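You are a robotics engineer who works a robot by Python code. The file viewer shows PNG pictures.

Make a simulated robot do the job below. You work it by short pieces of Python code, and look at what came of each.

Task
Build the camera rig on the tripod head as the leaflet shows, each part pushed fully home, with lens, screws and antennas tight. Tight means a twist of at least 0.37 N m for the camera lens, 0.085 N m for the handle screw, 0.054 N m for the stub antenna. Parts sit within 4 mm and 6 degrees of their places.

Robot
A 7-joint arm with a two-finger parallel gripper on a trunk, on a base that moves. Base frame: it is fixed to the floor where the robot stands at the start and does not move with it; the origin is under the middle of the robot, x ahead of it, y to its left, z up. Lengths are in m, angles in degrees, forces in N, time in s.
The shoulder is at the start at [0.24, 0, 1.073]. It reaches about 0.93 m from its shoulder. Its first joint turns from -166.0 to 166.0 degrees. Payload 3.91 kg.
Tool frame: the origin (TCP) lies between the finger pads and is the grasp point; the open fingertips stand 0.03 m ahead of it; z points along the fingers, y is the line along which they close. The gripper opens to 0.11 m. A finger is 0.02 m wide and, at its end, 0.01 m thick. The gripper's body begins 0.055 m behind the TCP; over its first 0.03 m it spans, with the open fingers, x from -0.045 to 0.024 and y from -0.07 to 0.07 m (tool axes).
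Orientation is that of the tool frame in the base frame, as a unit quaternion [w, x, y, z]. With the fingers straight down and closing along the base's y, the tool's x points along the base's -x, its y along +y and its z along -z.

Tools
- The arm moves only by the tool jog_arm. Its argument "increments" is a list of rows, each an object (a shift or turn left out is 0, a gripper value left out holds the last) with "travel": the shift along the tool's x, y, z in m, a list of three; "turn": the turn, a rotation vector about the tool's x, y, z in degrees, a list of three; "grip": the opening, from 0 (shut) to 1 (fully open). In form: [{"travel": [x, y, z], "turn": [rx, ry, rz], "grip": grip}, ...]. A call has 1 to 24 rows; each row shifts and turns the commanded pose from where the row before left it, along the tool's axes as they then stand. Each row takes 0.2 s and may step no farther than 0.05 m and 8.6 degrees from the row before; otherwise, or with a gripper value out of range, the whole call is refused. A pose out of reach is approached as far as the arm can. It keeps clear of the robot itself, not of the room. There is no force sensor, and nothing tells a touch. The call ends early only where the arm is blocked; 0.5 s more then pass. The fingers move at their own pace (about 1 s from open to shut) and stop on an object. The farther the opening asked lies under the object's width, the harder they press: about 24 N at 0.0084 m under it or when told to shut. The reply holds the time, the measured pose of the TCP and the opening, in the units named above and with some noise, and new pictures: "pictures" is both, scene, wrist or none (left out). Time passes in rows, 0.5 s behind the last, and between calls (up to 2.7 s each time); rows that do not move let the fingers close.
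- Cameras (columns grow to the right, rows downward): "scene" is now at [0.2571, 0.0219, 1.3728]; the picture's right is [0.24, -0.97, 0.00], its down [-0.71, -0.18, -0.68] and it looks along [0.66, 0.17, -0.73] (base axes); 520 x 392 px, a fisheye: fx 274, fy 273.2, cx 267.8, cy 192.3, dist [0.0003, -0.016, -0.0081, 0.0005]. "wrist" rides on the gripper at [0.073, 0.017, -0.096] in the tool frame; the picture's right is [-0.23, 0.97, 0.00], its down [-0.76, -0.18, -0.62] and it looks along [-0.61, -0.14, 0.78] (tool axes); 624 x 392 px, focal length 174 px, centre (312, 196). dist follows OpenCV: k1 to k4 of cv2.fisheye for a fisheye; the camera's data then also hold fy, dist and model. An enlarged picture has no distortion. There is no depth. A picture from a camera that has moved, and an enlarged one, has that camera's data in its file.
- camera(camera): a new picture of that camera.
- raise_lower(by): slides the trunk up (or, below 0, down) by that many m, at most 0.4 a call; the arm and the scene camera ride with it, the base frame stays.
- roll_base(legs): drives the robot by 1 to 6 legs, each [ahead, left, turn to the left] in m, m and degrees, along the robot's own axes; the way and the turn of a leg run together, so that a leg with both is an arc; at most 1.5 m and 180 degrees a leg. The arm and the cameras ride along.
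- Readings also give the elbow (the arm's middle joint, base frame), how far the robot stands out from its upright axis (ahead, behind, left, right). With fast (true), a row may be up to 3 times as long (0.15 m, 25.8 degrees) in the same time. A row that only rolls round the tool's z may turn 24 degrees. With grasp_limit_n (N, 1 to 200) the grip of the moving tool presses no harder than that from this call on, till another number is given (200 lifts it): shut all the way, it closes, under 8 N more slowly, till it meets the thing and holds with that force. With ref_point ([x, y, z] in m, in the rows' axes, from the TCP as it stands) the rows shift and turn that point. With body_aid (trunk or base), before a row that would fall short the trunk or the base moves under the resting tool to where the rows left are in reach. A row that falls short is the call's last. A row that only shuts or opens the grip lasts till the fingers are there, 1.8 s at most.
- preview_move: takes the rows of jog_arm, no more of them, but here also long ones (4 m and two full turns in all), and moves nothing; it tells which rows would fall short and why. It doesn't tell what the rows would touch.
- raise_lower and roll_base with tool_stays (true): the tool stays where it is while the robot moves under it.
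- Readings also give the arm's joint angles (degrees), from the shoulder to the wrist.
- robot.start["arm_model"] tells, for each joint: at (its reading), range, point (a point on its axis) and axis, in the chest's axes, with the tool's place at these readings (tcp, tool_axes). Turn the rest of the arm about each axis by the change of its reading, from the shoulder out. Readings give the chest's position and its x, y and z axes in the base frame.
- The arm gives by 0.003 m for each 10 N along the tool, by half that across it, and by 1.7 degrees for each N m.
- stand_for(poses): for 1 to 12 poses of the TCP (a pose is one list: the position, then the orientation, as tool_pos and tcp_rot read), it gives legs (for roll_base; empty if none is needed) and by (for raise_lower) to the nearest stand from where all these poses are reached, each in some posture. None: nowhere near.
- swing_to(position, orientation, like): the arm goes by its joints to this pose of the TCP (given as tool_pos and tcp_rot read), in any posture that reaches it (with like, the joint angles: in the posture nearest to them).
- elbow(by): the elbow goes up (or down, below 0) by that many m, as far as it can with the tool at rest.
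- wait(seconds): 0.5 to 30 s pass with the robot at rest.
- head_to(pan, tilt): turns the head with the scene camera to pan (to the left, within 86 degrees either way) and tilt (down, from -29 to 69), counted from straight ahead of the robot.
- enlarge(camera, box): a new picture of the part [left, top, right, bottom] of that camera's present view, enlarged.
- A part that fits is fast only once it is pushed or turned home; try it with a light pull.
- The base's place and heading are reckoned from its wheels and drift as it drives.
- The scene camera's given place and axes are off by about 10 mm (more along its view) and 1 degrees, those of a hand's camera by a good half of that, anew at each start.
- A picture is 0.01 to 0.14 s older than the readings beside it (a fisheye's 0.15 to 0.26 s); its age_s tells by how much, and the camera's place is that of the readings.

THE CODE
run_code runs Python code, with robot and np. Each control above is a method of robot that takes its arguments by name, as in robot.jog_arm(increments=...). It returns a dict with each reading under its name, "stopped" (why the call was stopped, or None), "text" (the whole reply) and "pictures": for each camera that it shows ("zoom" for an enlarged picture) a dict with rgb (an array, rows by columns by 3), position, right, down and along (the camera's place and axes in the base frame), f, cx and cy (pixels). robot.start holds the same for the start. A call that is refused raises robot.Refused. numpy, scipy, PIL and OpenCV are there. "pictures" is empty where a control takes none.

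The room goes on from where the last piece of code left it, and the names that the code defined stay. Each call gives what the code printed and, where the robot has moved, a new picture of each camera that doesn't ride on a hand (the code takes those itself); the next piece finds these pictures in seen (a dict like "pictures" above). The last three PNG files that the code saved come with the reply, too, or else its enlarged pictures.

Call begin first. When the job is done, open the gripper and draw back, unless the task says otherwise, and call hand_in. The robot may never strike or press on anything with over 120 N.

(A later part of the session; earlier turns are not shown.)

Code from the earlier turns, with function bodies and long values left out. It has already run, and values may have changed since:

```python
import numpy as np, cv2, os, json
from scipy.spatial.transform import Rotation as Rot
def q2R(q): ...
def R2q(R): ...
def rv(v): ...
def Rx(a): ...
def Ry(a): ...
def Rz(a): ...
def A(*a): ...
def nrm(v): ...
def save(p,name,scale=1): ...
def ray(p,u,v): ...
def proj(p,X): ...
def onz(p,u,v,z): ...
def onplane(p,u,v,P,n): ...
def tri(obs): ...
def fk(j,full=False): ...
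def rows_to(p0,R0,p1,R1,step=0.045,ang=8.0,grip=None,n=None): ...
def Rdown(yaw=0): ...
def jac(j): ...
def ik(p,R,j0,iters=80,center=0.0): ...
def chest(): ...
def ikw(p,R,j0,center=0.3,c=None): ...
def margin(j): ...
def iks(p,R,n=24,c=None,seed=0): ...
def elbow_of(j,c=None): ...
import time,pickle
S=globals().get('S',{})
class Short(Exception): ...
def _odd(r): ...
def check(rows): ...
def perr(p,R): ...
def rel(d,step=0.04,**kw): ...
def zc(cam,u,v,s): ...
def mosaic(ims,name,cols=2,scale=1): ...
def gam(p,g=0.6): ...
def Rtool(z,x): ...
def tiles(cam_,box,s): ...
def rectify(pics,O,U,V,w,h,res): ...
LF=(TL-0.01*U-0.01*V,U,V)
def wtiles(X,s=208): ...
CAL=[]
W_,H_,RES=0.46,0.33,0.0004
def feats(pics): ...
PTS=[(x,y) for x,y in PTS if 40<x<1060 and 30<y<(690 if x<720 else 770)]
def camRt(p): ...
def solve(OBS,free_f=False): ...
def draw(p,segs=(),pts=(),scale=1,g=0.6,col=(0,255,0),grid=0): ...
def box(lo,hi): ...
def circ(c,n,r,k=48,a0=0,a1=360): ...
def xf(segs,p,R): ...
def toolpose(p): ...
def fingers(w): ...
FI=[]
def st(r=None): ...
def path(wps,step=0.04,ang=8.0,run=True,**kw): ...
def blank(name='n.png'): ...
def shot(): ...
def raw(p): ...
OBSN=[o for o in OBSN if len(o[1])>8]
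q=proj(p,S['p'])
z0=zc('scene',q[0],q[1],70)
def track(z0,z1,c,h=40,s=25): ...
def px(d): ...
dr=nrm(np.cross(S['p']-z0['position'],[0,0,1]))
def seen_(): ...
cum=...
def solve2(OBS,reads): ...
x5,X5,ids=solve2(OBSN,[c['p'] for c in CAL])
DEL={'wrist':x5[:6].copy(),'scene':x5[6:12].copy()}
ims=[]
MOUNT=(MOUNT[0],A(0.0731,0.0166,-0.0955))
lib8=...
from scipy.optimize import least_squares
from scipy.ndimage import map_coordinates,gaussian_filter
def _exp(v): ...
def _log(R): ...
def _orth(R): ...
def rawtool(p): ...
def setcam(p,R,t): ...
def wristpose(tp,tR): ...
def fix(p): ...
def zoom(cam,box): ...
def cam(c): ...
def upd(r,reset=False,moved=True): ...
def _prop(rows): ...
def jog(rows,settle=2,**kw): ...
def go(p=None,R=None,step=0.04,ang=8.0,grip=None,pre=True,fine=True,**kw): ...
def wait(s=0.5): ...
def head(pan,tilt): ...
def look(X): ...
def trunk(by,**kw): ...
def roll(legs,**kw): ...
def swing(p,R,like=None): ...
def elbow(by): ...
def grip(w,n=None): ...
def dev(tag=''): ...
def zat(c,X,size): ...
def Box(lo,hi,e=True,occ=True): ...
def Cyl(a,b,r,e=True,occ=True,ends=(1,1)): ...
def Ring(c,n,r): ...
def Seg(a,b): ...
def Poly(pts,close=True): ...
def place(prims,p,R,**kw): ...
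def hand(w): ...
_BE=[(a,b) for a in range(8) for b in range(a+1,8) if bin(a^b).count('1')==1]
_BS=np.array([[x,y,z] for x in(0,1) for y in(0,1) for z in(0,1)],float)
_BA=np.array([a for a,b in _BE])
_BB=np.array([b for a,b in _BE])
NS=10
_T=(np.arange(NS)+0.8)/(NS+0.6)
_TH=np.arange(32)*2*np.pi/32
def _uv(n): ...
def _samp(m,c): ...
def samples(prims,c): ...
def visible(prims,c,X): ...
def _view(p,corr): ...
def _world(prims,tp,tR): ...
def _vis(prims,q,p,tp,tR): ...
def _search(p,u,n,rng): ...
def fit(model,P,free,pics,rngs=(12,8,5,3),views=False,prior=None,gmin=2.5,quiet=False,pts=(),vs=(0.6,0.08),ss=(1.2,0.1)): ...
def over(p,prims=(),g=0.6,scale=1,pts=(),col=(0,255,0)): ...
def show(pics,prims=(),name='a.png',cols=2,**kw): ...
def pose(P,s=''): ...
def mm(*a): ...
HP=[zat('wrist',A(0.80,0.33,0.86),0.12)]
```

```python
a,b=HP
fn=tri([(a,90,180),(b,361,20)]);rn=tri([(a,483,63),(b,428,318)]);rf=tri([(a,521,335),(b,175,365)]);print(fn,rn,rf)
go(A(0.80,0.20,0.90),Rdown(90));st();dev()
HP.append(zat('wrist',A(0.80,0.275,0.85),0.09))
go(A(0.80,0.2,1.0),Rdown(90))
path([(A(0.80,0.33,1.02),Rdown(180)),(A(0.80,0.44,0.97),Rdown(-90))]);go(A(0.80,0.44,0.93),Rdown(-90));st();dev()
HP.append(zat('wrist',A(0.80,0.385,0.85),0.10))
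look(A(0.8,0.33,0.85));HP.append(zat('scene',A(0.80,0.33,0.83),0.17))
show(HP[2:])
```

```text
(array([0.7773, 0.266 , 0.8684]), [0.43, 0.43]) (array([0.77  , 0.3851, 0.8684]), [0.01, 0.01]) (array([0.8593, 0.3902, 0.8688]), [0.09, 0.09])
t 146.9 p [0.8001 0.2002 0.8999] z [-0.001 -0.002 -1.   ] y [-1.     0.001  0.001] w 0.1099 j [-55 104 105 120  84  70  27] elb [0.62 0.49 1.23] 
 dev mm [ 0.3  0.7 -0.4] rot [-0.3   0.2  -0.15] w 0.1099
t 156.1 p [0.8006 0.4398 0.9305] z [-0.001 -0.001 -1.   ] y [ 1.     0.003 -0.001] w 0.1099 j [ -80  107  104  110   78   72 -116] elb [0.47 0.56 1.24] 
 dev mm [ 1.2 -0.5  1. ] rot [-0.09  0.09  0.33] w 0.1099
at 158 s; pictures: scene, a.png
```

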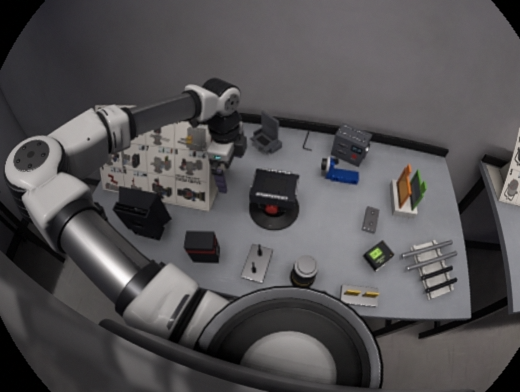

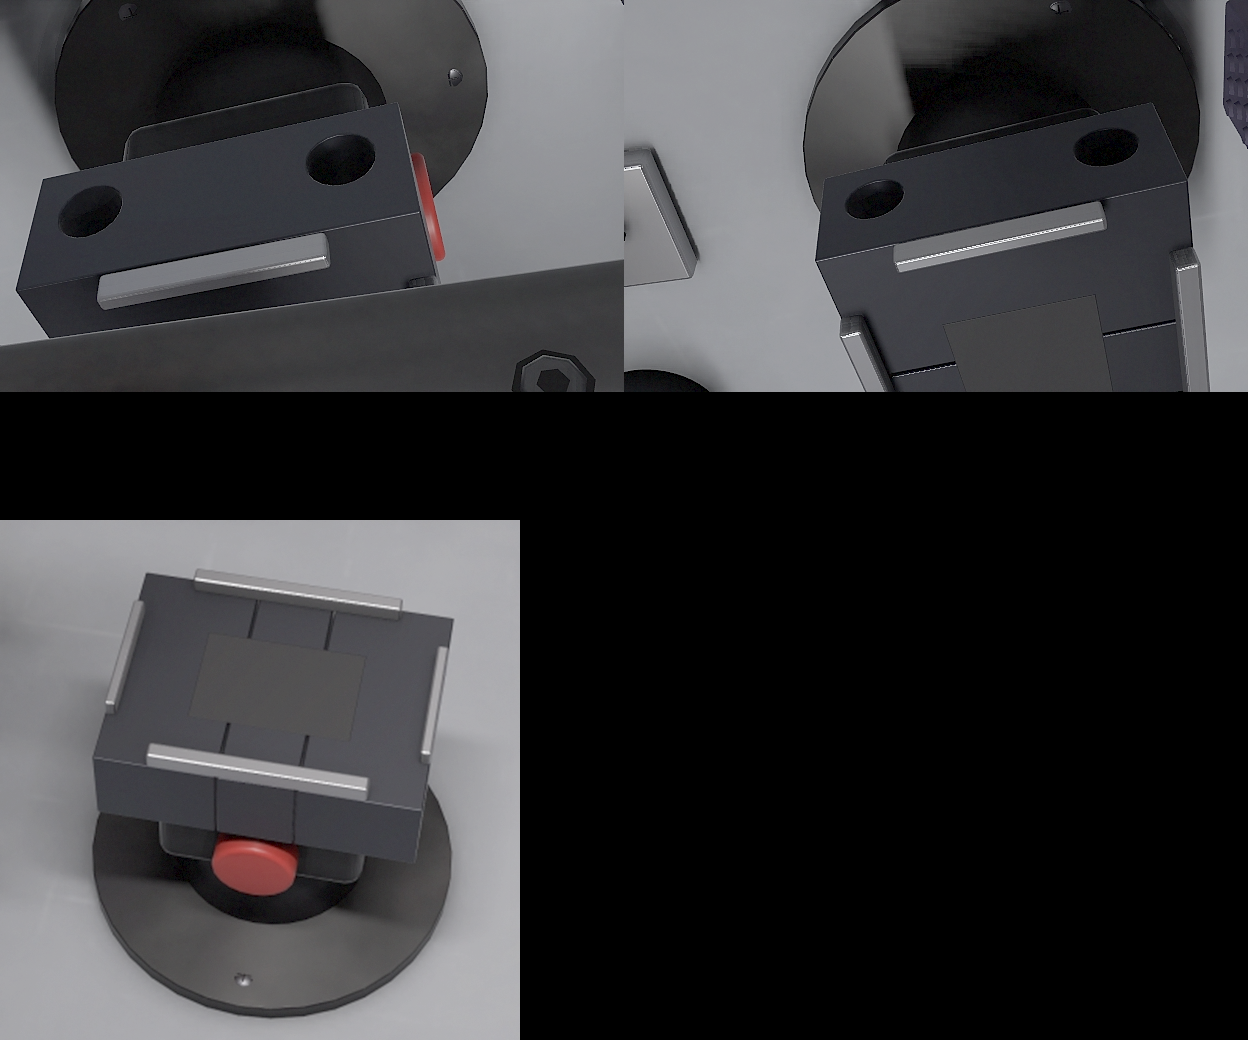

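```python
mod=r'''
def m_head(P):
    L,W,H=P['L']/2,P['W']/2,P['H'];m=[Box(mm(-L,-W,-H),mm(L,W,0))]
    for sx in(1,-1):
        for sy in(1,-1): m.append(Ring(mm(sx*L,sy*P['hy'],-P['hz']),[1,0,0],P['hr']/1000))
    m+=Poly([mm(-P['px'],-P['py'],.2),mm(P['px'],-P['py'],.2),mm(P['px'],P['py'],.2),mm(-P['px'],P['py'],.2)])
    for s in(1,-1):
        m.append(Box(mm(-P['sl'],min(s*P['si'],s*P['so']),0),mm(P['sl'],max(s*P['si'],s*P['so']),P['rh'])))
        m.append(Box(mm(min(s*P['ei'],s*P['eo']),-P['el'],0),mm(max(s*P['ei'],s*P['eo']),P['el'],P['rh'])))
    m.append(Cyl(mm(0,0,-P['T']),mm(0,0,-P['T']+P['dh']),P['dr']/1000,ends=(0,1)))
    m+=[Box(mm(-40,-33,-85),mm(40,33,-H),e=False),Cyl(mm(0,-50,-50),mm(0,-33,-50),0.017,e=False)]
    return place(m,*pose(P))
'''
open('models.py','w').write(mod);exec(mod)
PH=dict(x=818.3,y=328,z=868.6,yaw=-86.6,L=120,W=90,H=30,hy=30,hz=15,hr=7.8,px=30,py=21,sl=40,si=39,so=44,ei=56,eo=60,el=25,rh=5,T=119,dh=6,dr=80)
c,d,e=HP[2:]
pt=lambda *v:(lambda P:pose(P)[0]+pose(P)[1]@mm(*[eval(s,{},P) for s in v]))
pts=[(a,pt('L/2','-W/2','0'),90,180),(a,pt('-L/2','-W/2','0'),483,63),(a,pt('-L/2','W/2','0'),521,335),(a,pt('L/2','-W/2','-H'),108,142),(a,pt('px','-py','0'),210,230),(a,pt('-px','py','0'),421,293),
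(b,pt('L/2','W/2','0'),36,97),(b,pt('L/2','-W/2','0'),361,20),(b,pt('-L/2','-W/2','0'),428,318),(b,pt('-L/2','W/2','0'),175,365),
(c,pt('L/2','W/2','0'),17,290),(c,pt('L/2','W/2','-H'),43,179),(c,pt('L/2','-W/2','-H'),398,102),(c,pt('L/2','-W/2','0'),419,211),(c,pt('L/2','hy','-hz'),90,211),(c,pt('L/2','-hy','-hz'),340,159),
(d,pt('-L/2','-W/2','0'),193,260),(d,pt('-L/2','W/2','0'),563,181),(d,pt('-L/2','-hy','-hz'),250,199),(d,pt('-L/2','hy','-hz'),482,146),
(e,pt('-L/2','-W/2','0'),94,238),(e,pt('L/2','-W/2','0'),420,290),(e,pt('L/2','W/2','0'),453,99),(e,pt('-L/2','W/2','0'),146,53)]
t0=time.time()
PH=fit(m_head,PH,'x y z yaw L W H hy hz px py',[],pts=pts,views=True)
PH=fit(m_head,PH,'hr sl si so ei eo el rh T dr',HP,rngs=(14,10,6,4),prior=dict(T=3))
PH=fit(m_head,PH,'x y z yaw L W H hy hz px py hr sl si so ei eo el rh T dr',HP,rngs=(6,4,3),views=True);print(time.time()-t0)
show(HP[:4],m_head(PH))
```

```text
fit n 48 med 0.46 inl 0.92 | x=818.24(0.34) y=328.04(0.36) z=868.14(0.49) yaw=-86.48(0.11) L=119.24(0.32) W=89.41(0.27) H=34.49(0.42) hy=30.08(0.19) hz=19.84(0.34) px=29.77(0.33) py=19.80(0.35)
  pts [-0.7 -0.3 -0.4  1.2  0.4 -0.4 -0.1 -0.3  0.3 -0.5  0.3 -0.5 -0.   1.6 -0.7 -0.3  0.4 -0.8  0.4 -1.  -0.4 -0.5  0.8 -0.4 -1.3  1.   0.   0.6  0.4 -0.5  0.8
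 -0.2 -1.   0.6  0.5 -0.9  0.7  0.2  0.4  0.7 -1.6 -0.3  1.1  1.1  0.1 -0.3  0.3 -0.6]
   ('s', 1, 13) [-0.19 -0.04  0.68  0.02 -0.03 -0.02]
   ('v', 3) [-0.3  -0.14 -0.16 -0.01  0.02 -0.01]
   ('v', 5) [ 0.16  0.14 -0.2  -0.02 -0.01  0.03]
   ('v', 7) [-0.19  0.22 -0.24 -0.    0.02 -0.01]
   ('v', 13) [ 0.37 -0.21  0.43 -0.02 -0.01  0.01]
fit n 2042 med 0.76 inl 0.69 | hr=7.90(0.08) sl=39.45(0.07) si=39.25(0.09) so=44.50(0.08) ei=56.30(0.09) eo=59.68(0.08) el=24.62(0.05) rh=7.33(0.09) T=117.42(0.51) dr=74.80(0.07)
fit n 2060 med 0.35 inl 0.92 | x=818.24(0.32) y=328.09(0.32) z=868.91(0.44) yaw=-86.43(0.06) L=119.78(0.23) W=89.66(0.21) H=35.18(0.26) hy=30.00(0.11) hz=20.34(0.17) px=30.14(0.18) py=19.90(0.17) hr=7.89(0.07) sl=39.64(0.09) si=39.12(0.11) so=44.72(0.10) ei=56.34(0.12) eo=59.83(0.12) el=24.75(0.06) rh=6.51(0.12) T=117.68(0.62) dr=74.70(0.14)
   ('s', 1, 13) [ 0.1   0.5   0.74 -0.   -0.03 -0.01]
   ('v', 3) [-0.34 -0.27 -0.26  0.02 -0.01 -0.01]
   ('v', 5) [-0.   -0.11 -0.12 -0.02 -0.   -0.  ]
   ('v', 7) [ 0.    0.36 -0.39  0.01  0.01 -0.  ]
   ('v', 13) [ 0.32 -0.1   0.58 -0.01 -0.03  0.05]
3.443909168243408
at 158 s; pictures: a.png
```

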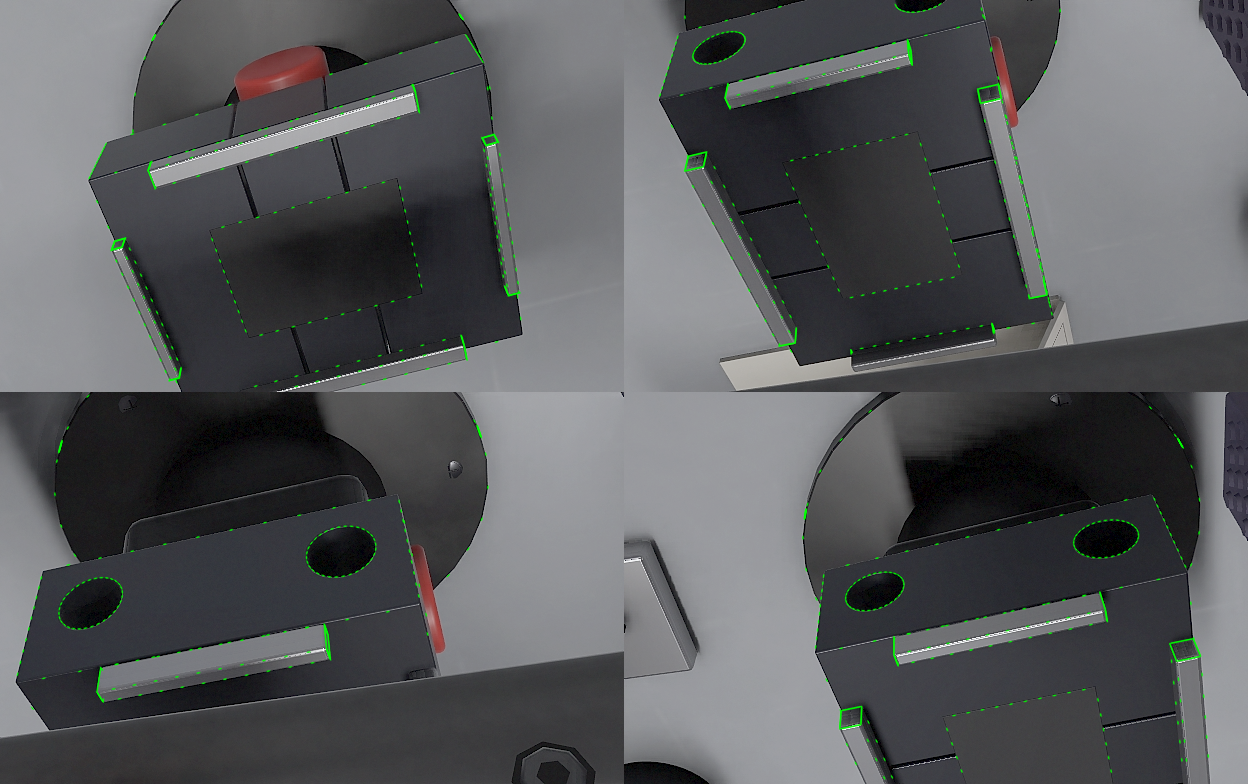

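```python
PH.update(L=120,W=90,H=35,hy=30,hz=20.2,px=30,py=20)
PH=fit(m_head,PH,'x y z yaw hz hr T dh dr',HP,rngs=(4,3),views=True)
rel([0,0,0.10]);path([(A(0.78,0.33,1.04),Rdown(-150)),(A(0.75,0.1,1.0),Rdown(120)),(A(0.70,-0.15,0.95),Rdown(100))]);st()
look(A(0.68,-0.18,0.77))
RP=[zat('wrist',A(0.68,-0.18,0.77),0.2),zat('scene',A(0.68,-0.18,0.77),0.27)]
show(RP)
```

```text
fit n 2057 med 0.41 inl 0.92 | x=818.27(0.31) y=328.13(0.31) z=868.78(0.33) yaw=-86.40(0.06) hz=20.25(0.13) hr=7.90(0.07) T=117.74(21.22) dh=5.93(21.21) dr=74.77(0.09)
   ('s', 1, 13) [-0.05  0.51  0.94 -0.   -0.02 -0.01]
   ('v', 3) [-0.38 -0.25 -0.27  0.03 -0.   -0.01]
   ('v', 5) [ 0.03 -0.14 -0.18 -0.02 -0.01  0.01]
   ('v', 7) [ 0.02  0.21 -0.35  0.01  0.01 -0.  ]
   ('v', 13) [ 0.33  0.05  0.56 -0.01 -0.02  0.04]
t 166.3 p [ 0.7029 -0.1519  0.9519] z [-0.002 -0.003 -1.   ] y [-0.985 -0.171  0.002] w 0.1099 j [ -3  98  93 106  83  85 -22] elb [0.74 0.21 1.19]
at 169 s; pictures: scene, a.png
```

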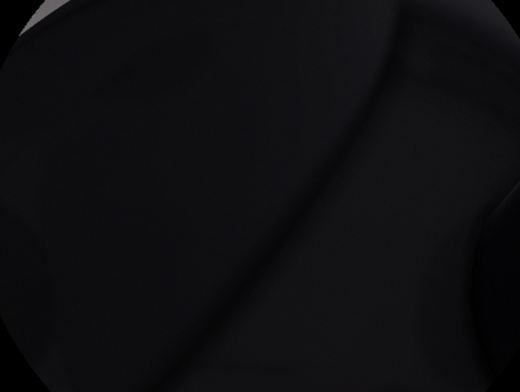

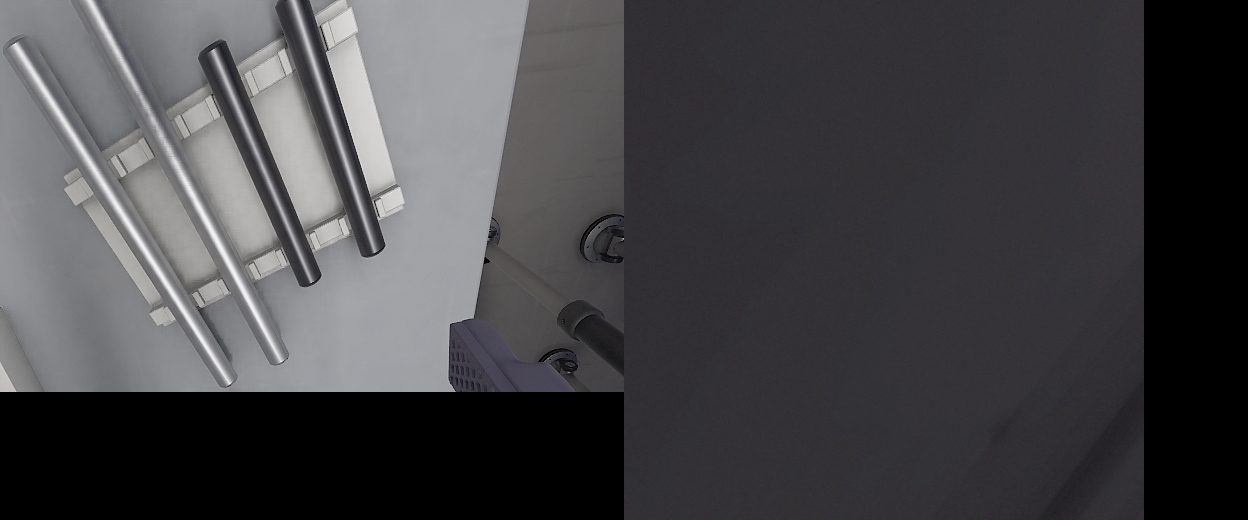

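```python
def look(X):
    c,cR=chest();d=cR.T@(np.array(X)-c-A(0.1,0,0.3));head(np.clip(np.degrees(np.arctan2(d[1],d[0])),-33,60),min(55,np.degrees(np.arctan2(-d[2],np.hypot(d[0],d[1])))))
look(A(0.68,-0.18,0.77))
RP=[zat('wrist',A(0.68,-0.19,0.77),0.25),zat('scene',A(0.68,-0.18,0.77),0.27)]
go(A(0.70,-0.19,0.90),Rdown(10));RP.append(zat('wrist',A(0.68,-0.19,0.77),0.2))
show([RP[0],RP[2],RP[1]])
```

```text
at 174 s; pictures: scene, a.png
```

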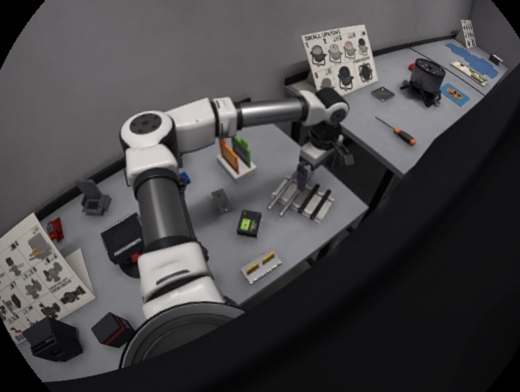

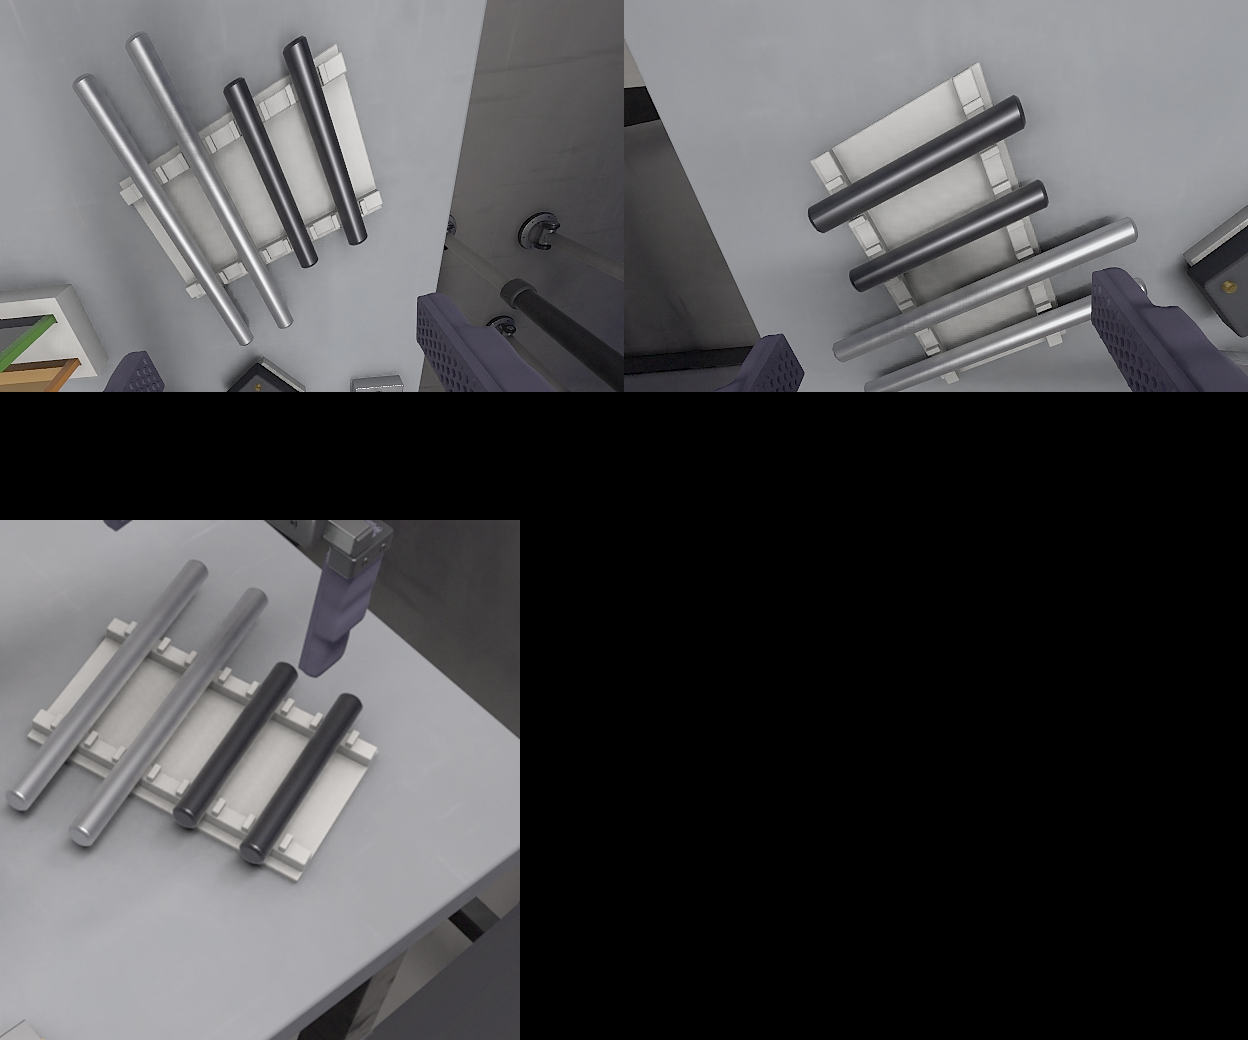

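```python
mod=r'''
def m_rod(P,s=''):
    L=P['L'+s]/2;return place([Cyl(mm(-L,0,0),mm(L,0,0),P['r']/1000)],*pose(P,s))
'''
open('models.py','a').write(mod);exec(mod)
a,s_,b=RP
ends={'1':[(84,80,198,48),(244,339,18,282)],'2':[(136,39,257,76),(285,322,82,317)],'3':[(234,84,287,151),(309,261,185,298)],'4':[(295,43,351,182),(357,239,253,333)]}
PR=dict(r=7.5)
for k,e in ends.items():
    E=[tri([(a,v[0],v[1]),(s_,v[2],v[3])]) for v in e];print(E)
    c=(E[0][0]+E[1][0])/2*1000;d=(E[0][0]-E[1][0])*1000
    PR.update({'x'+k:c[0],'y'+k:c[1],'z'+k:c[2],'L'+k:np.linalg.norm(d),'yaw'+k:np.degrees(np.arctan2(d[1],d[0]))})
mr=lambda P:sum([m_rod(P,k) for k in '1234'],[])
PR=fit(mr,PR,[n+k for k in '1234' for n in('x','y','z','L','yaw')],RP,rngs=(6,4,3))
PR=fit(mr,PR,['r']+[n+k for k in '1234' for n in('x','y','z','L','yaw')],RP,rngs=(3,2),views=True)
show([a,b],mr(PR))
```

```text
[(array([ 0.8151, -0.2479,  0.77  ]), [0.27, 0.27]), (array([ 0.7393, -0.0672,  0.7667]), [2.11, 2.11])]
[(array([ 0.7792, -0.2639,  0.7692]), [0.41, 0.41]), (array([ 0.7014, -0.0829,  0.7675]), [1.41, 1.41])]
[(array([ 0.7264, -0.2429,  0.7688]), [0.58, 0.58]), (array([ 0.6806, -0.1354,  0.7673]), [0.88, 0.88])]
[(array([ 0.6895, -0.2589,  0.7687]), [0.33, 0.33]), (array([ 0.6438, -0.1511,  0.7684]), [1.26, 1.26])]
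fit n 876 med 0.59 inl 0.71 | x1=776.88(0.42) y1=-155.93(0.26) z1=770.17(0.66) L1=197.19(0.52) yaw1=-66.67(0.22) x2=740.59(0.30) y2=-171.69(0.21) z2=769.80(0.58) L2=196.92(0.49) yaw2=-66.80(0.16) x3=703.54(0.25) y3=-187.64(0.22) z3=769.14(0.60) L3=117.20(0.44) yaw3=-66.49(0.28) x4=667.07(0.19) y4=-203.33(0.23) z4=768.88(0.59) L4=117.66(0.45) yaw4=-66.99(0.24)
fit n 894 med 0.27 inl 0.96 | r=7.31(0.07) x1=777.07(0.69) y1=-155.90(0.53) z1=769.98(1.10) L1=197.22(0.71) yaw1=-66.74(0.16) x2=740.62(0.59) y2=-171.88(0.50) z2=769.54(1.05) L2=197.34(0.70) yaw2=-66.76(0.14) x3=703.81(0.53) y3=-187.49(0.49) z3=769.63(1.09) L3=117.13(0.55) yaw3=-66.80(0.21) x4=667.04(0.48) y4=-203.33(0.50) z4=769.51(1.07) L4=117.35(0.54) yaw4=-66.80(0.19)
   ('s', 3, 16) [ 0.66  0.29  0.2   0.03 -0.06  0.02]
   ('v', 16) [ 0.03  0.13 -0.09  0.01  0.    0.  ]
   ('v', 18) [-0.2  -0.2   0.04 -0.02  0.    0.01]
at 174 s; pictures: a.png
```

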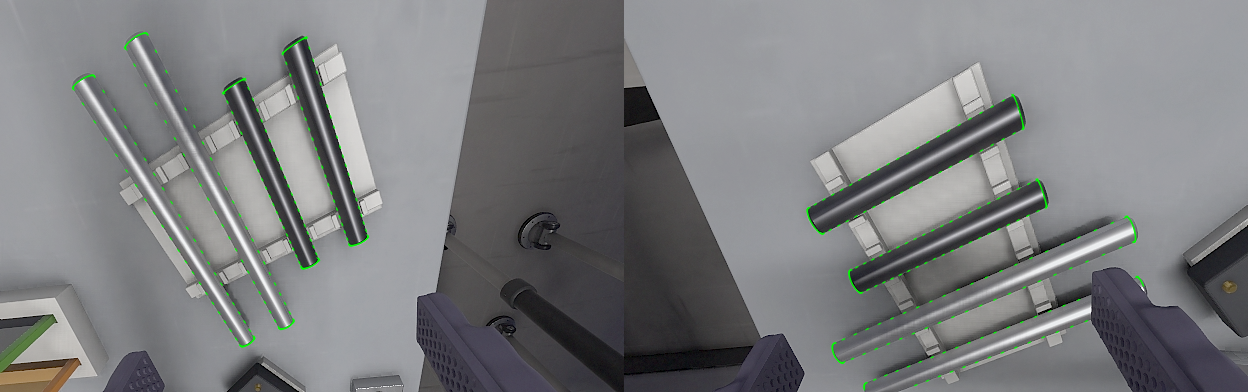

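```python
def leafpt(u,v,x=x5):
    h=x[12:20];d=1+h[6]*u+h[7]*v;uu=((1+h[0])*u+h[1]*v+h[2])/d;vv=(h[3]*u+(1+h[4])*v+h[5])/d
    return LF[0]+uu*LF[1]+vv*LF[2]+(x[20]+x[21]*uu+x[22]*vv)*np.cross(LF[1],LF[2])
hp,hR=pose(PH)
for n,(u,v) in dict(TL=(47,32),TR=(1559,38),BR=(1543,1148),BL=(0,1139)).items():
    X=leafpt(u*0.00028,v*0.00028);print(n,X,'rig',(hR.T@(X-hp)*1000).round(1))
```

```text
TL [0.8797 0.9387 1.0142] rig [-605.6   99.7  145.4]
TR [0.9042 0.5197 1.0145] rig [-185.8   97.8  145.7]
BR [0.7549 0.5101 0.7553] rig [-185.6  -51.8 -113.5]
BL [0.7302 0.9299 0.7546] rig [-606.1  -50.1 -114.1]
at 174 s; pictures: none, as the robot has not moved
```

```python
def tiltR(t):
    """tool pointing down in a part frame, tool x along the part's +x, fingers leaning t degrees toward -x"""
    t=np.radians(t);return Rtool([-np.sin(t),0,-np.cos(t)],[1,0,0])
def rodgrasp(k,tilt,off,zg):
    p,R=pose(PR,k);Rt=tiltR(tilt);g=A(off,0,0)-zg*Rt[:,2]
    return p+R@g,R@Rt,(-Rt.T@g,Rt.T)
gp,gR,G=rodgrasp('1',30,-0.015,0.022)
path([(gp+A(0,0,0.12),gR)]);grip(0.03);go(gp+A(0,0,0.035),gR);st();dev()
z=zat('wrist',pose(PR,'1')[0],0.16)
P2=fit(mr,PR,'x1 y1 z1 yaw1 x2 y2 z2',[z],rngs=(8,5,3),prior=dict(z1=0.5,z2=0.5))
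show([z,zat('scene',gp,0.2)],mr(PR))
```

```text
t 180.7 p [ 0.7755 -0.1521  0.8242] z [-0.195  0.46  -0.866] y [-0.92  -0.392 -0.001] w 0.0298 j [ 18  88 112  62  76  99 -11] elb [0.71 0.08 1.12] 
 dev mm [0.  0.3 0.4] rot [ 0.04 -0.17 -0.47] w 0.0298
fit n 171 med 0.92 inl 0.62 | x1=776.49(0.76) y1=-154.50(1.83) z1=770.05(0.49) yaw1=-66.64(0.22) x2=740.11(11.84) y2=-172.10(27.57) z2=769.60(0.49)
at 181 s; pictures: scene, a.png
```

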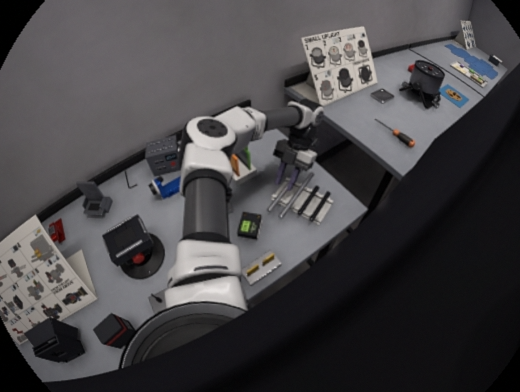

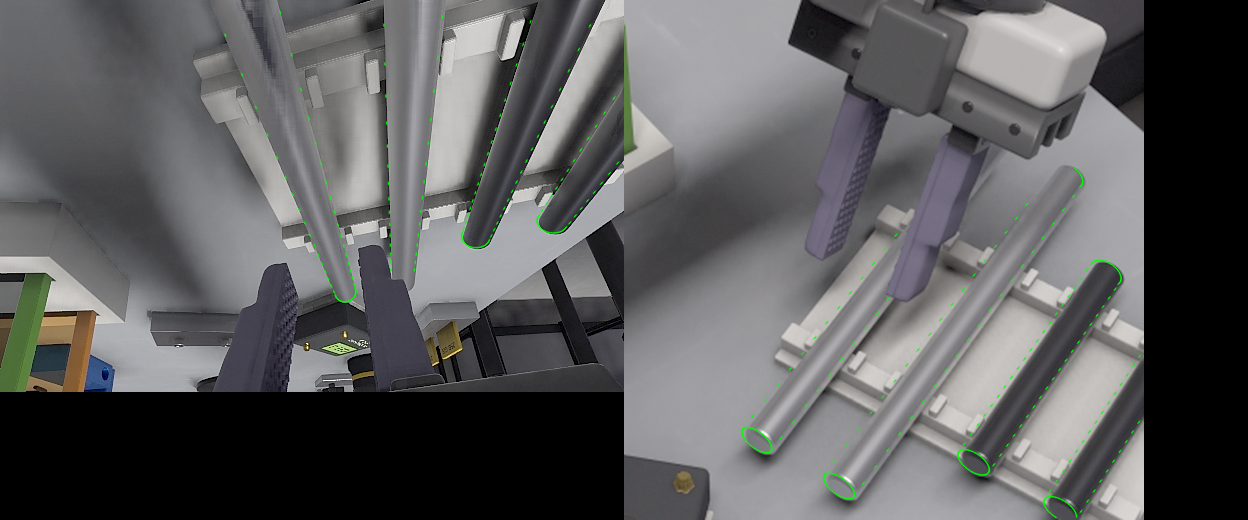

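```python
lib9=r'''
def _prop(rows):
    d=a=0
    for row in rows:
        t=np.array(row.get('travel',[0,0,0]),float);w=np.array(row.get('turn',[0,0,0]),float)
        S['p']=S['p']+S['R']@t;S['R']=S['R']@rv(w);d+=np.linalg.norm(t)*1000;a+=np.linalg.norm(w)
    S['Pp']+=(0.006*d)**2+(0.015*a)**2+(0.03 if d+a>0 else 0);S['Pr']+=(0.001*d)**2+(0.01*a)**2+(0.006 if d+a>0 else 0)
    return d+a>0
def held(model,P,G):
    """model placed in the hand: G=(p,R) in the tool frame, with small corrections gx.. about the TCP-side origin"""
    p,R=gpose(P,G);return place(model,p,R,held=True)
def gpose(P,G):
    c=A(0,0,P.get('gc',20)/1000);dR=rv([P.get('ga',0),P.get('gb',0),P.get('gg',0)])
    return c+dR@(G[0]-c)+mm(P.get('gx',0),P.get('gy',0),P.get('gz',0)),dR@G[1]
G0=dict(gx=0,gy=0,gz=0,ga=0,gb=0,gg=0)
def tool_for(p,R,G):
    Rt=R@G[1].T;return np.array(p)-Rt@G[0],Rt
def obj_now(G): return S['p']+S['R']@G[0],S['R']@G[1]
'''
open('lib9.py','w').write(lib9); exec(lib9)
S['Pr']+=0.1;go(gp+A(0,0,0.02),gR);go(gp,gR,step=0.01);st();dev()
print(grip(0));dev()
rel([0,0,0.03],step=0.01);rel([0,0,0.06]);st();dev()
def rodm(L): return [Cyl(mm(-L/2+1,0,0),mm(L/2-1,0,0),0.00745)]
c,_=obj_now(G)
ZZ=[zat('wrist',c,0.2),zat('scene',c,0.24)]
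PG=fit(lambda P:held(rodm(200),P,G),G0,'gx gy gz gb gg',ZZ,rngs=(8,5,3),views=True,prior=dict(gx=1,gy=.3,gz=1,gb=1,gg=.3))
show(ZZ,held(rodm(200),PG,G))
```

```text
t 183.7 p [ 0.7755 -0.1522  0.789 ] z [-0.197  0.459 -0.866] y [-0.919 -0.395 -0.   ] w 0.0298 j [ 20  84 113  58  77  97 -10] elb [0.71 0.07 1.1 ] 
 dev mm [ 0.9 -0.4 -0. ] rot [ 0.04 -0.12  0.28] w 0.0298
0.014
 dev mm [ 1.  -0.4  0. ] rot [ 0.05 -0.13  0.28] w 0.014
t 186.9 p [ 0.7763 -0.1527  0.8804] z [-0.198  0.459 -0.866] y [-0.917 -0.399 -0.002] w 0.014 j [ 16  92 109  65  73 103 -13] elb [0.72 0.09 1.16] 
 dev mm [ 1.2 -0.5  2.2] rot [-0.05 -0.11  0.22] w 0.014
fit n 75 med 0.25 inl 0.96 | gx=-0.04(0.90) gy=-0.04(0.24) gz=0.02(0.75) gb=-0.03(0.63) gg=0.01(0.24)
   ('s', 3, 27) [ 0.41  0.11  0.23  0.   -0.04  0.02]
   ('v', 27) [-0.1  -0.03 -0.06 -0.    0.    0.  ]
at 187 s; pictures: scene, a.png
```

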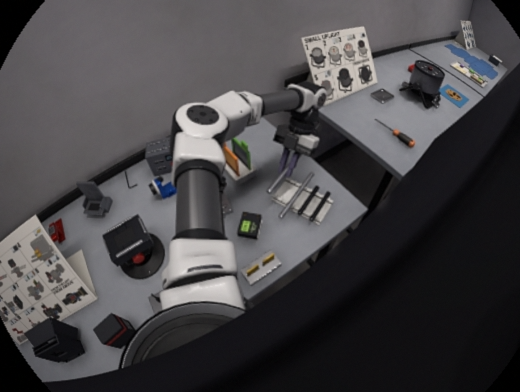

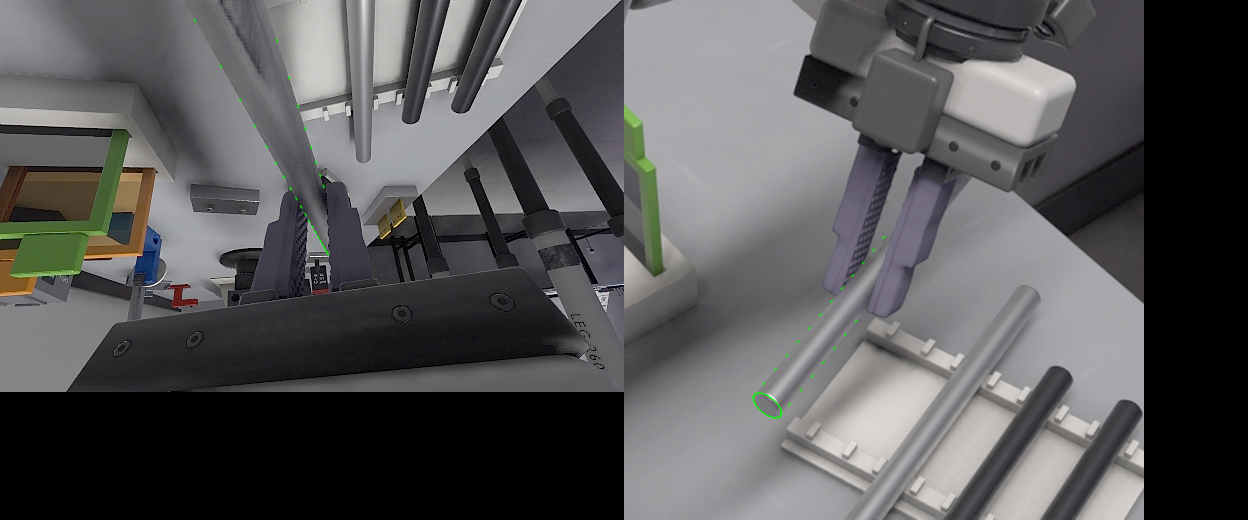

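```python
def rig(x,y,z): hp,hR=pose(PH);return hp+hR@mm(x,y,z)
def inrig(p,R=None):
    hp,hR=pose(PH);v=(hR.T@(p-hp)*1000).round(2)
    return v if R is None else (v,np.degrees(_log(hR.T@R)).round(2))
hp,hR=pose(PH)
G=gpose(PG,G)
tp,tR=tool_for(rig(166,30,-20.2),hR,G)
path([(S['p']+A(0,0,0.06),None),(tp+A(0,0,0.07),tR)]);go(tp,tR,step=0.02);st();dev()
look(rig(60,0,0))
def rodcheck(L,G,tipx,views=None):
    c,R=obj_now(G);tip=c+R@mm(tipx,0,0)
    ZZ=[zat('wrist',tip,0.10),zat('wrist',c,0.2),zat('scene',tip,0.11),zat('scene',tip,0.26)]
    f=lambda P:held(rodm(L),P,G)+m_head(PH)+EXTRA
    PG=fit(f,G0,'gx gy gz gb gg',ZZ,rngs=(8,5,3),views=True,prior=dict(gx=1,gy=.3,gz=1,gb=1,gg=.3),ss=(2,0.1))
    _,tp,tR=_view(ZZ[0],PG['_corr']);G2=gpose(PG,G);c=tp+tR@G2[0];R=tR@G2[1]
    print('tip',inrig(c+R@mm(tipx,0,0),R));show([ZZ[0],ZZ[2]],f(PG))
    return G2,tp,tR
EXTRA=[]
G2,tp_,tR_=rodcheck(200,G,-100)
```

```text
t 191.7 p [0.858  0.1683 0.8674] z [-0.032  0.497 -0.867] y [-0.998 -0.062  0.001] w 0.0139 j [-27 103 116 101  90  91  16] elb [0.71 0.35 1.21] 
 dev mm [-1.   0.  -0.5] rot [-0.17  0.11 -0.1 ] w 0.0139
fit n 1197 med 0.41 inl 0.87 | gx=-0.52(0.42) gy=-0.08(0.21) gz=0.07(0.52) gb=-0.11(0.51) gg=-0.02(0.23)
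   ('s', 4, 30) [ 0.05  0.42  0.63  0.   -0.03  0.04]
   ('v', 30) [-0.43 -0.08  0.33  0.02  0.    0.02]
tip (array([ 65.62,  29.13, -19.47]), array([ 0.01,  0.21, -0.06]))
at 194 s; pictures: scene, a.png
```

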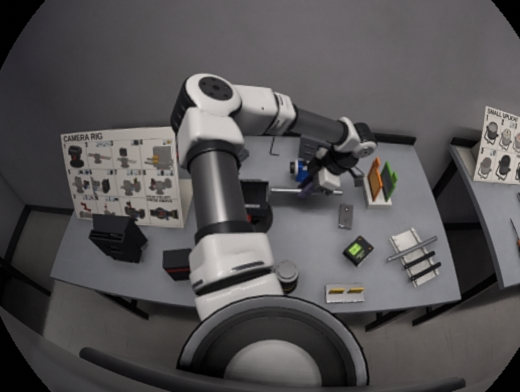

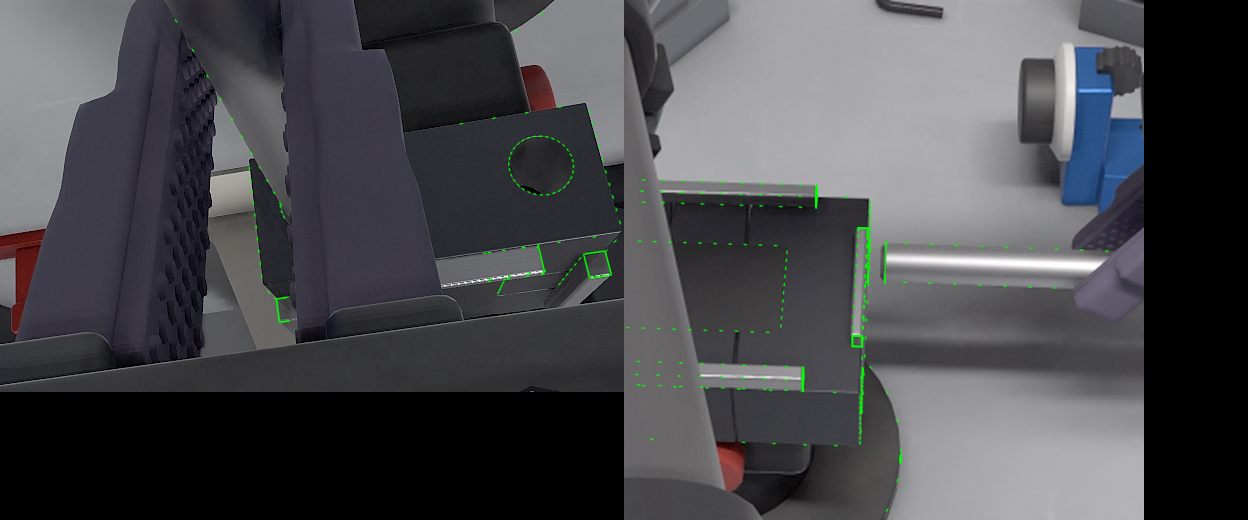

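```python
lib10=r'''
def rig(x,y,z): hp,hR=pose(PH);return hp+hR@mm(x,y,z)
def rigv(x,y,z): return pose(PH)[1]@mm(x,y,z)
def inrig(p,R=None):
    hp,hR=pose(PH);v=(hR.T@(p-hp)*1000).round(2)
    return v if R is None else (v,np.degrees(_log(hR.T@R)).round(2))
def believe(tp,tR): S['p'],S['R']=tp.copy(),tR.copy();S['Pp']=0.05;S['Pr']=0.002
def rdev():
    hR=pose(PH)[1];return hR.T@S['dev'],hR.T@S['rdev']
def push(d,steps,lim=3.0,side=3.0,f=None):
    """d: direction in the rig frame; steps in mm; stops where the arm lags by lim mm"""
    S['contact']=True;d=nrm(d);tot=0
    for s in steps:
        rel(rigv(*(d*s)),step=0.004);tot+=s;e,r_=rdev()
        print('  in %.1f'%tot,'dev',e.round(1),'rot',r_.round(2),'w',S['w'],f() if f else '')
        if -e@d>lim or np.linalg.norm(e-d*(e@d))>side: print('  stop: lag');return tot,False
    return tot,True
def free(): S['contact']=False;S['Pp']+=0.3;S['Pr']+=0.02
'''
open('lib10.py','w').write(lib10); exec(lib10)
G=G2;believe(tp_,tR_);S['contact']=True
go(*tool_for(rig(163,30,-20.2),hR,G),fine=False);print(rdev())
push([-1,0,0],[3,2,2,3,5,5,5],lim=2.5)
z=zat('scene',rig(70,30,-20),0.15);show([z],held(rodm(200),G0,G)+m_head(PH))
```

```text
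(array([-0.7711,  1.8132,  0.4731]), array([0.1443, 0.0011, 0.0103]))
  in 3.0 dev [ 0.7  1.2 -0.3] rot [ 0.12 -0.02 -0.07] w 0.0139 
  in 5.0 dev [ 1.1  0.6 -0.4] rot [ 0.02 -0.09  0.  ] w 0.0139 
  in 7.0 dev [ 0.2 -0.3 -0.4] rot [0.13 0.19 0.  ] w 0.0139 
  in 10.0 dev [ 0.6 -1.1 -0.5] rot [ 0.05  0.01 -0.13] w 0.0139 
  in 15.0 dev [ 0.3 -1.6  0.1] rot [ 0.14  0.09 -0.1 ] w 0.0139 
  in 20.0 dev [-0.3 -0.8  0.2] rot [ 0.13 -0.02  0.  ] w 0.0139 
  in 25.0 dev [-0.6 -1.1  0.8] rot [ 0.12  0.12 -0.03] w 0.0139
at 200 s; pictures: scene, a.png
```

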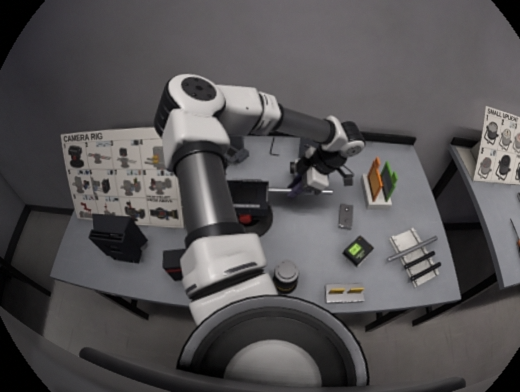

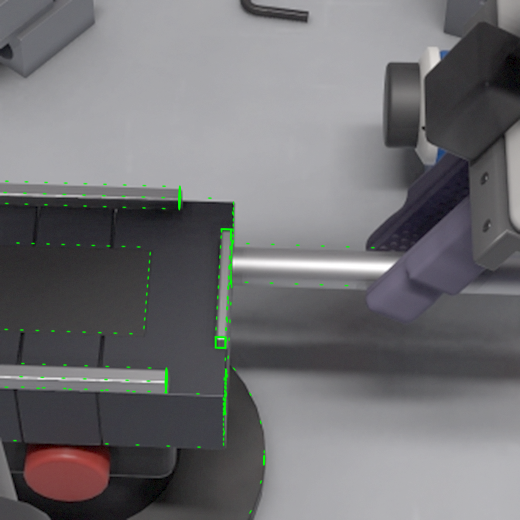

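```python
def rodtail(L,side,Y,guess):
    """X of the rod's inner tip from its tail in the scene picture"""
    f=lambda P:m_head(PH)+place(rodm(L),rig(P['t']+side*L/2,Y,-20.2),hR)+EXTRA
    z=[zat('scene',rig(guess+side*L,Y,-20),0.08),zat('scene',rig(side*50,0,-20),0.13)]
    P=fit(f,dict(t=guess),'t',z,rngs=(14,8,4,3),views=True,quiet=True,ss=(2,0.03));global LAST;LAST=(z,f(P))
    return round(P['t'],2)
def tipnow(L,G,side=1): c,R=obj_now(G);return inrig(c)[0]-side*L/2
f=lambda:(round(tipnow(200,G),1),rodtail(200,1,30,tipnow(200,G)))
print(f())
push([-1,0,0],[6,6,4,3,2,2,2,2],lim=2.5,f=f)
show(*LAST)
```

```text
(np.float64(38.0), 35.97)
  in 6.0 dev [-0.5 -0.8  0.2] rot [ 0.12  0.08 -0.13] w 0.0139 (np.float64(32.0), 30.18)
  in 12.0 dev [-0.7  0.1 -0.2] rot [ 0.18 -0.01 -0.02] w 0.0139 (np.float64(26.0), 23.22)
  in 16.0 dev [-1.3 -0.8  1.3] rot [ 0.09  0.01 -0.01] w 0.0139 (np.float64(22.0), 18.58)
  in 19.0 dev [-1.   0.5  0.8] rot [ 0.08 -0.05 -0.05] w 0.0139 (np.float64(19.0), 16.37)
  in 21.0 dev [-0.4 -0.3  0.7] rot [ 0.13 -0.01  0.04] w 0.0139 (np.float64(17.0), 14.1)
  in 23.0 dev [ 1.4 -0.8  0.3] rot [ 0.14 -0.05 -0.04] w 0.0139 (np.float64(15.0), 13.65)
  in 25.0 dev [ 3.7 -0.6  0.2] rot [ 0.19 -0.1  -0.08] w 0.0139 (np.float64(13.0), 13.85)
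  stop: lag
at 205 s; pictures: scene, a.png
```

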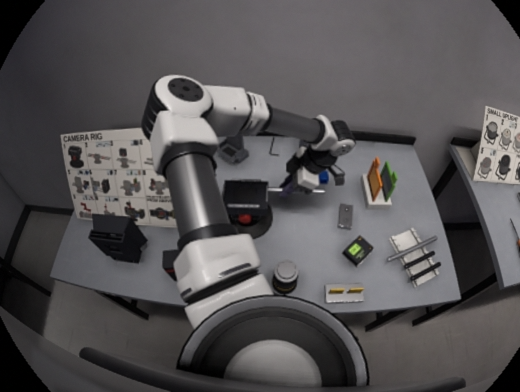

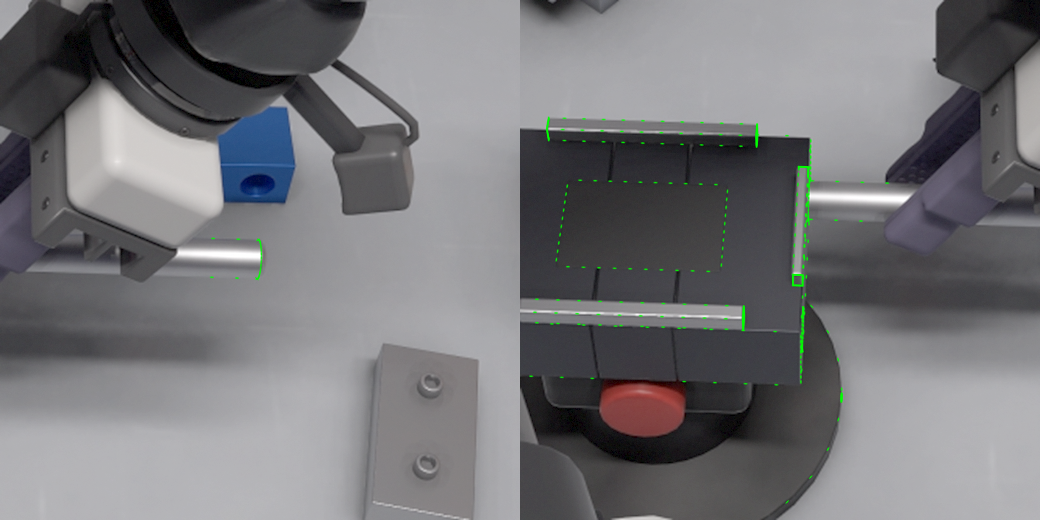

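```python
f=lambda:(float(round(tipnow(200,G),1)),rodtail(200,1,30,14))
push([-1,0,0],[1.5],lim=9,f=f)
push([1,0,0],[2,2,1,1,1],lim=2.5,f=f)
blank()
```

```text
in 1.5 dev [ 5.3 -0.3  0.8] rot [ 0.11 -0.27 -0.22] w 0.0139 (11.5, 13.98)
  in 2.0 dev [ 3.4 -0.2  0.7] rot [ 0.08 -0.2  -0.15] w 0.0139 (13.5, 13.99)
  in 4.0 dev [ 1.4 -0.2  0.7] rot [ 0.08 -0.21 -0.18] w 0.0139 (15.5, 14.08)
  in 5.0 dev [ 0.4 -0.3  0.7] rot [ 0.08 -0.18 -0.17] w 0.0139 (16.5, 14.02)
  in 6.0 dev [-0.5 -0.3  0.8] rot [ 0.05 -0.12 -0.12] w 0.0139 (17.5, 13.97)
  in 7.0 dev [-1.5 -0.3  0.8] rot [ 0.05 -0.11 -0.1 ] w 0.0139 (18.5, 14.01)
at 210 s; pictures: scene, n.png
```

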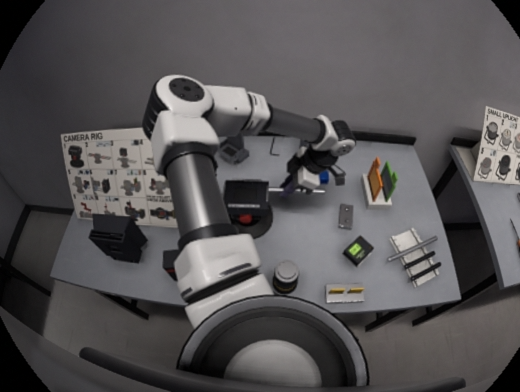

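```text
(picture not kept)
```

```python
rel(rigv(-1.8,0,0));grip(0.032);free();rel([0,0,0.09])
RODS=place(rodm(200),rig(114.5,30,-20.2),hR);EXTRA=list(RODS)
def pickrod(k,tilt,off,zg=0.022):
    gp,gR,G=rodgrasp(k,tilt,off,zg)
    path([(gp+A(0,0,0.15),gR)]);grip(0.03);go(gp+A(0,0,0.03),gR);go(gp,gR,step=0.01);st();dev()
    # the grasp as the estimated pose gives it
    p,R=pose(PR,k);G=(G[0],G[1]);print('w',grip(0));dev()
    rel([0,0,0.03],step=0.01);rel([0,0,0.12]);st()
    return G
G=pickrod('2',30,-0.015)
tp,tR=tool_for(rig(166,-30,-20.2),hR,G)
path([(tp+A(0,0,0.08),tR)]);go(tp,tR,step=0.02);st();dev()
G2,tp_,tR_=rodcheck(200,G,-100)
```

```text
t 219.7 p [ 0.7392 -0.1685  0.7888] z [-0.198  0.459 -0.866] y [-0.92  -0.393  0.002] w 0.0298 j [ 22  88 118  63  71  94 -14] elb [0.71 0.06 1.12] 
 dev mm [ 0.4 -0.7  0.5] rot [-0.04  0.17 -0.17] w 0.0298
w 0.014
 dev mm [1.3 0.8 0.8] rot [-0.02  0.01 -0.12] w 0.014
t 223.2 p [ 0.7386 -0.1672  0.9407] z [-0.199  0.46  -0.866] y [-0.92  -0.393  0.003] w 0.014 j [ 17 101 111  72  63 103 -18] elb [0.71 0.08 1.21] 
t 227.7 p [0.7987 0.1643 0.8678] z [-0.036  0.498 -0.867] y [-0.998 -0.067  0.003] w 0.014 j [-29 104 116 112  89  91   7] elb [0.71 0.36 1.22] 
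 dev mm [ 0.5 -0.6  0.5] rot [-0.13  0.29  0.45] w 0.014
fit n 1077 med 0.41 inl 0.85 | gx=0.45(0.42) gy=-0.01(0.22) gz=-0.44(0.50) gb=-0.13(0.53) gg=-0.06(0.23)
   ('s', 4, 62) [-0.02  0.72  0.87  0.   -0.02 -0.01]
   ('v', 62) [ 0.32 -0.36 -0.15 -0.04  0.01  0.03]
tip (array([ 67.27, -30.13, -19.96]), array([-0.16,  0.03,  0.35]))
at 228 s; pictures: scene, a.png
```

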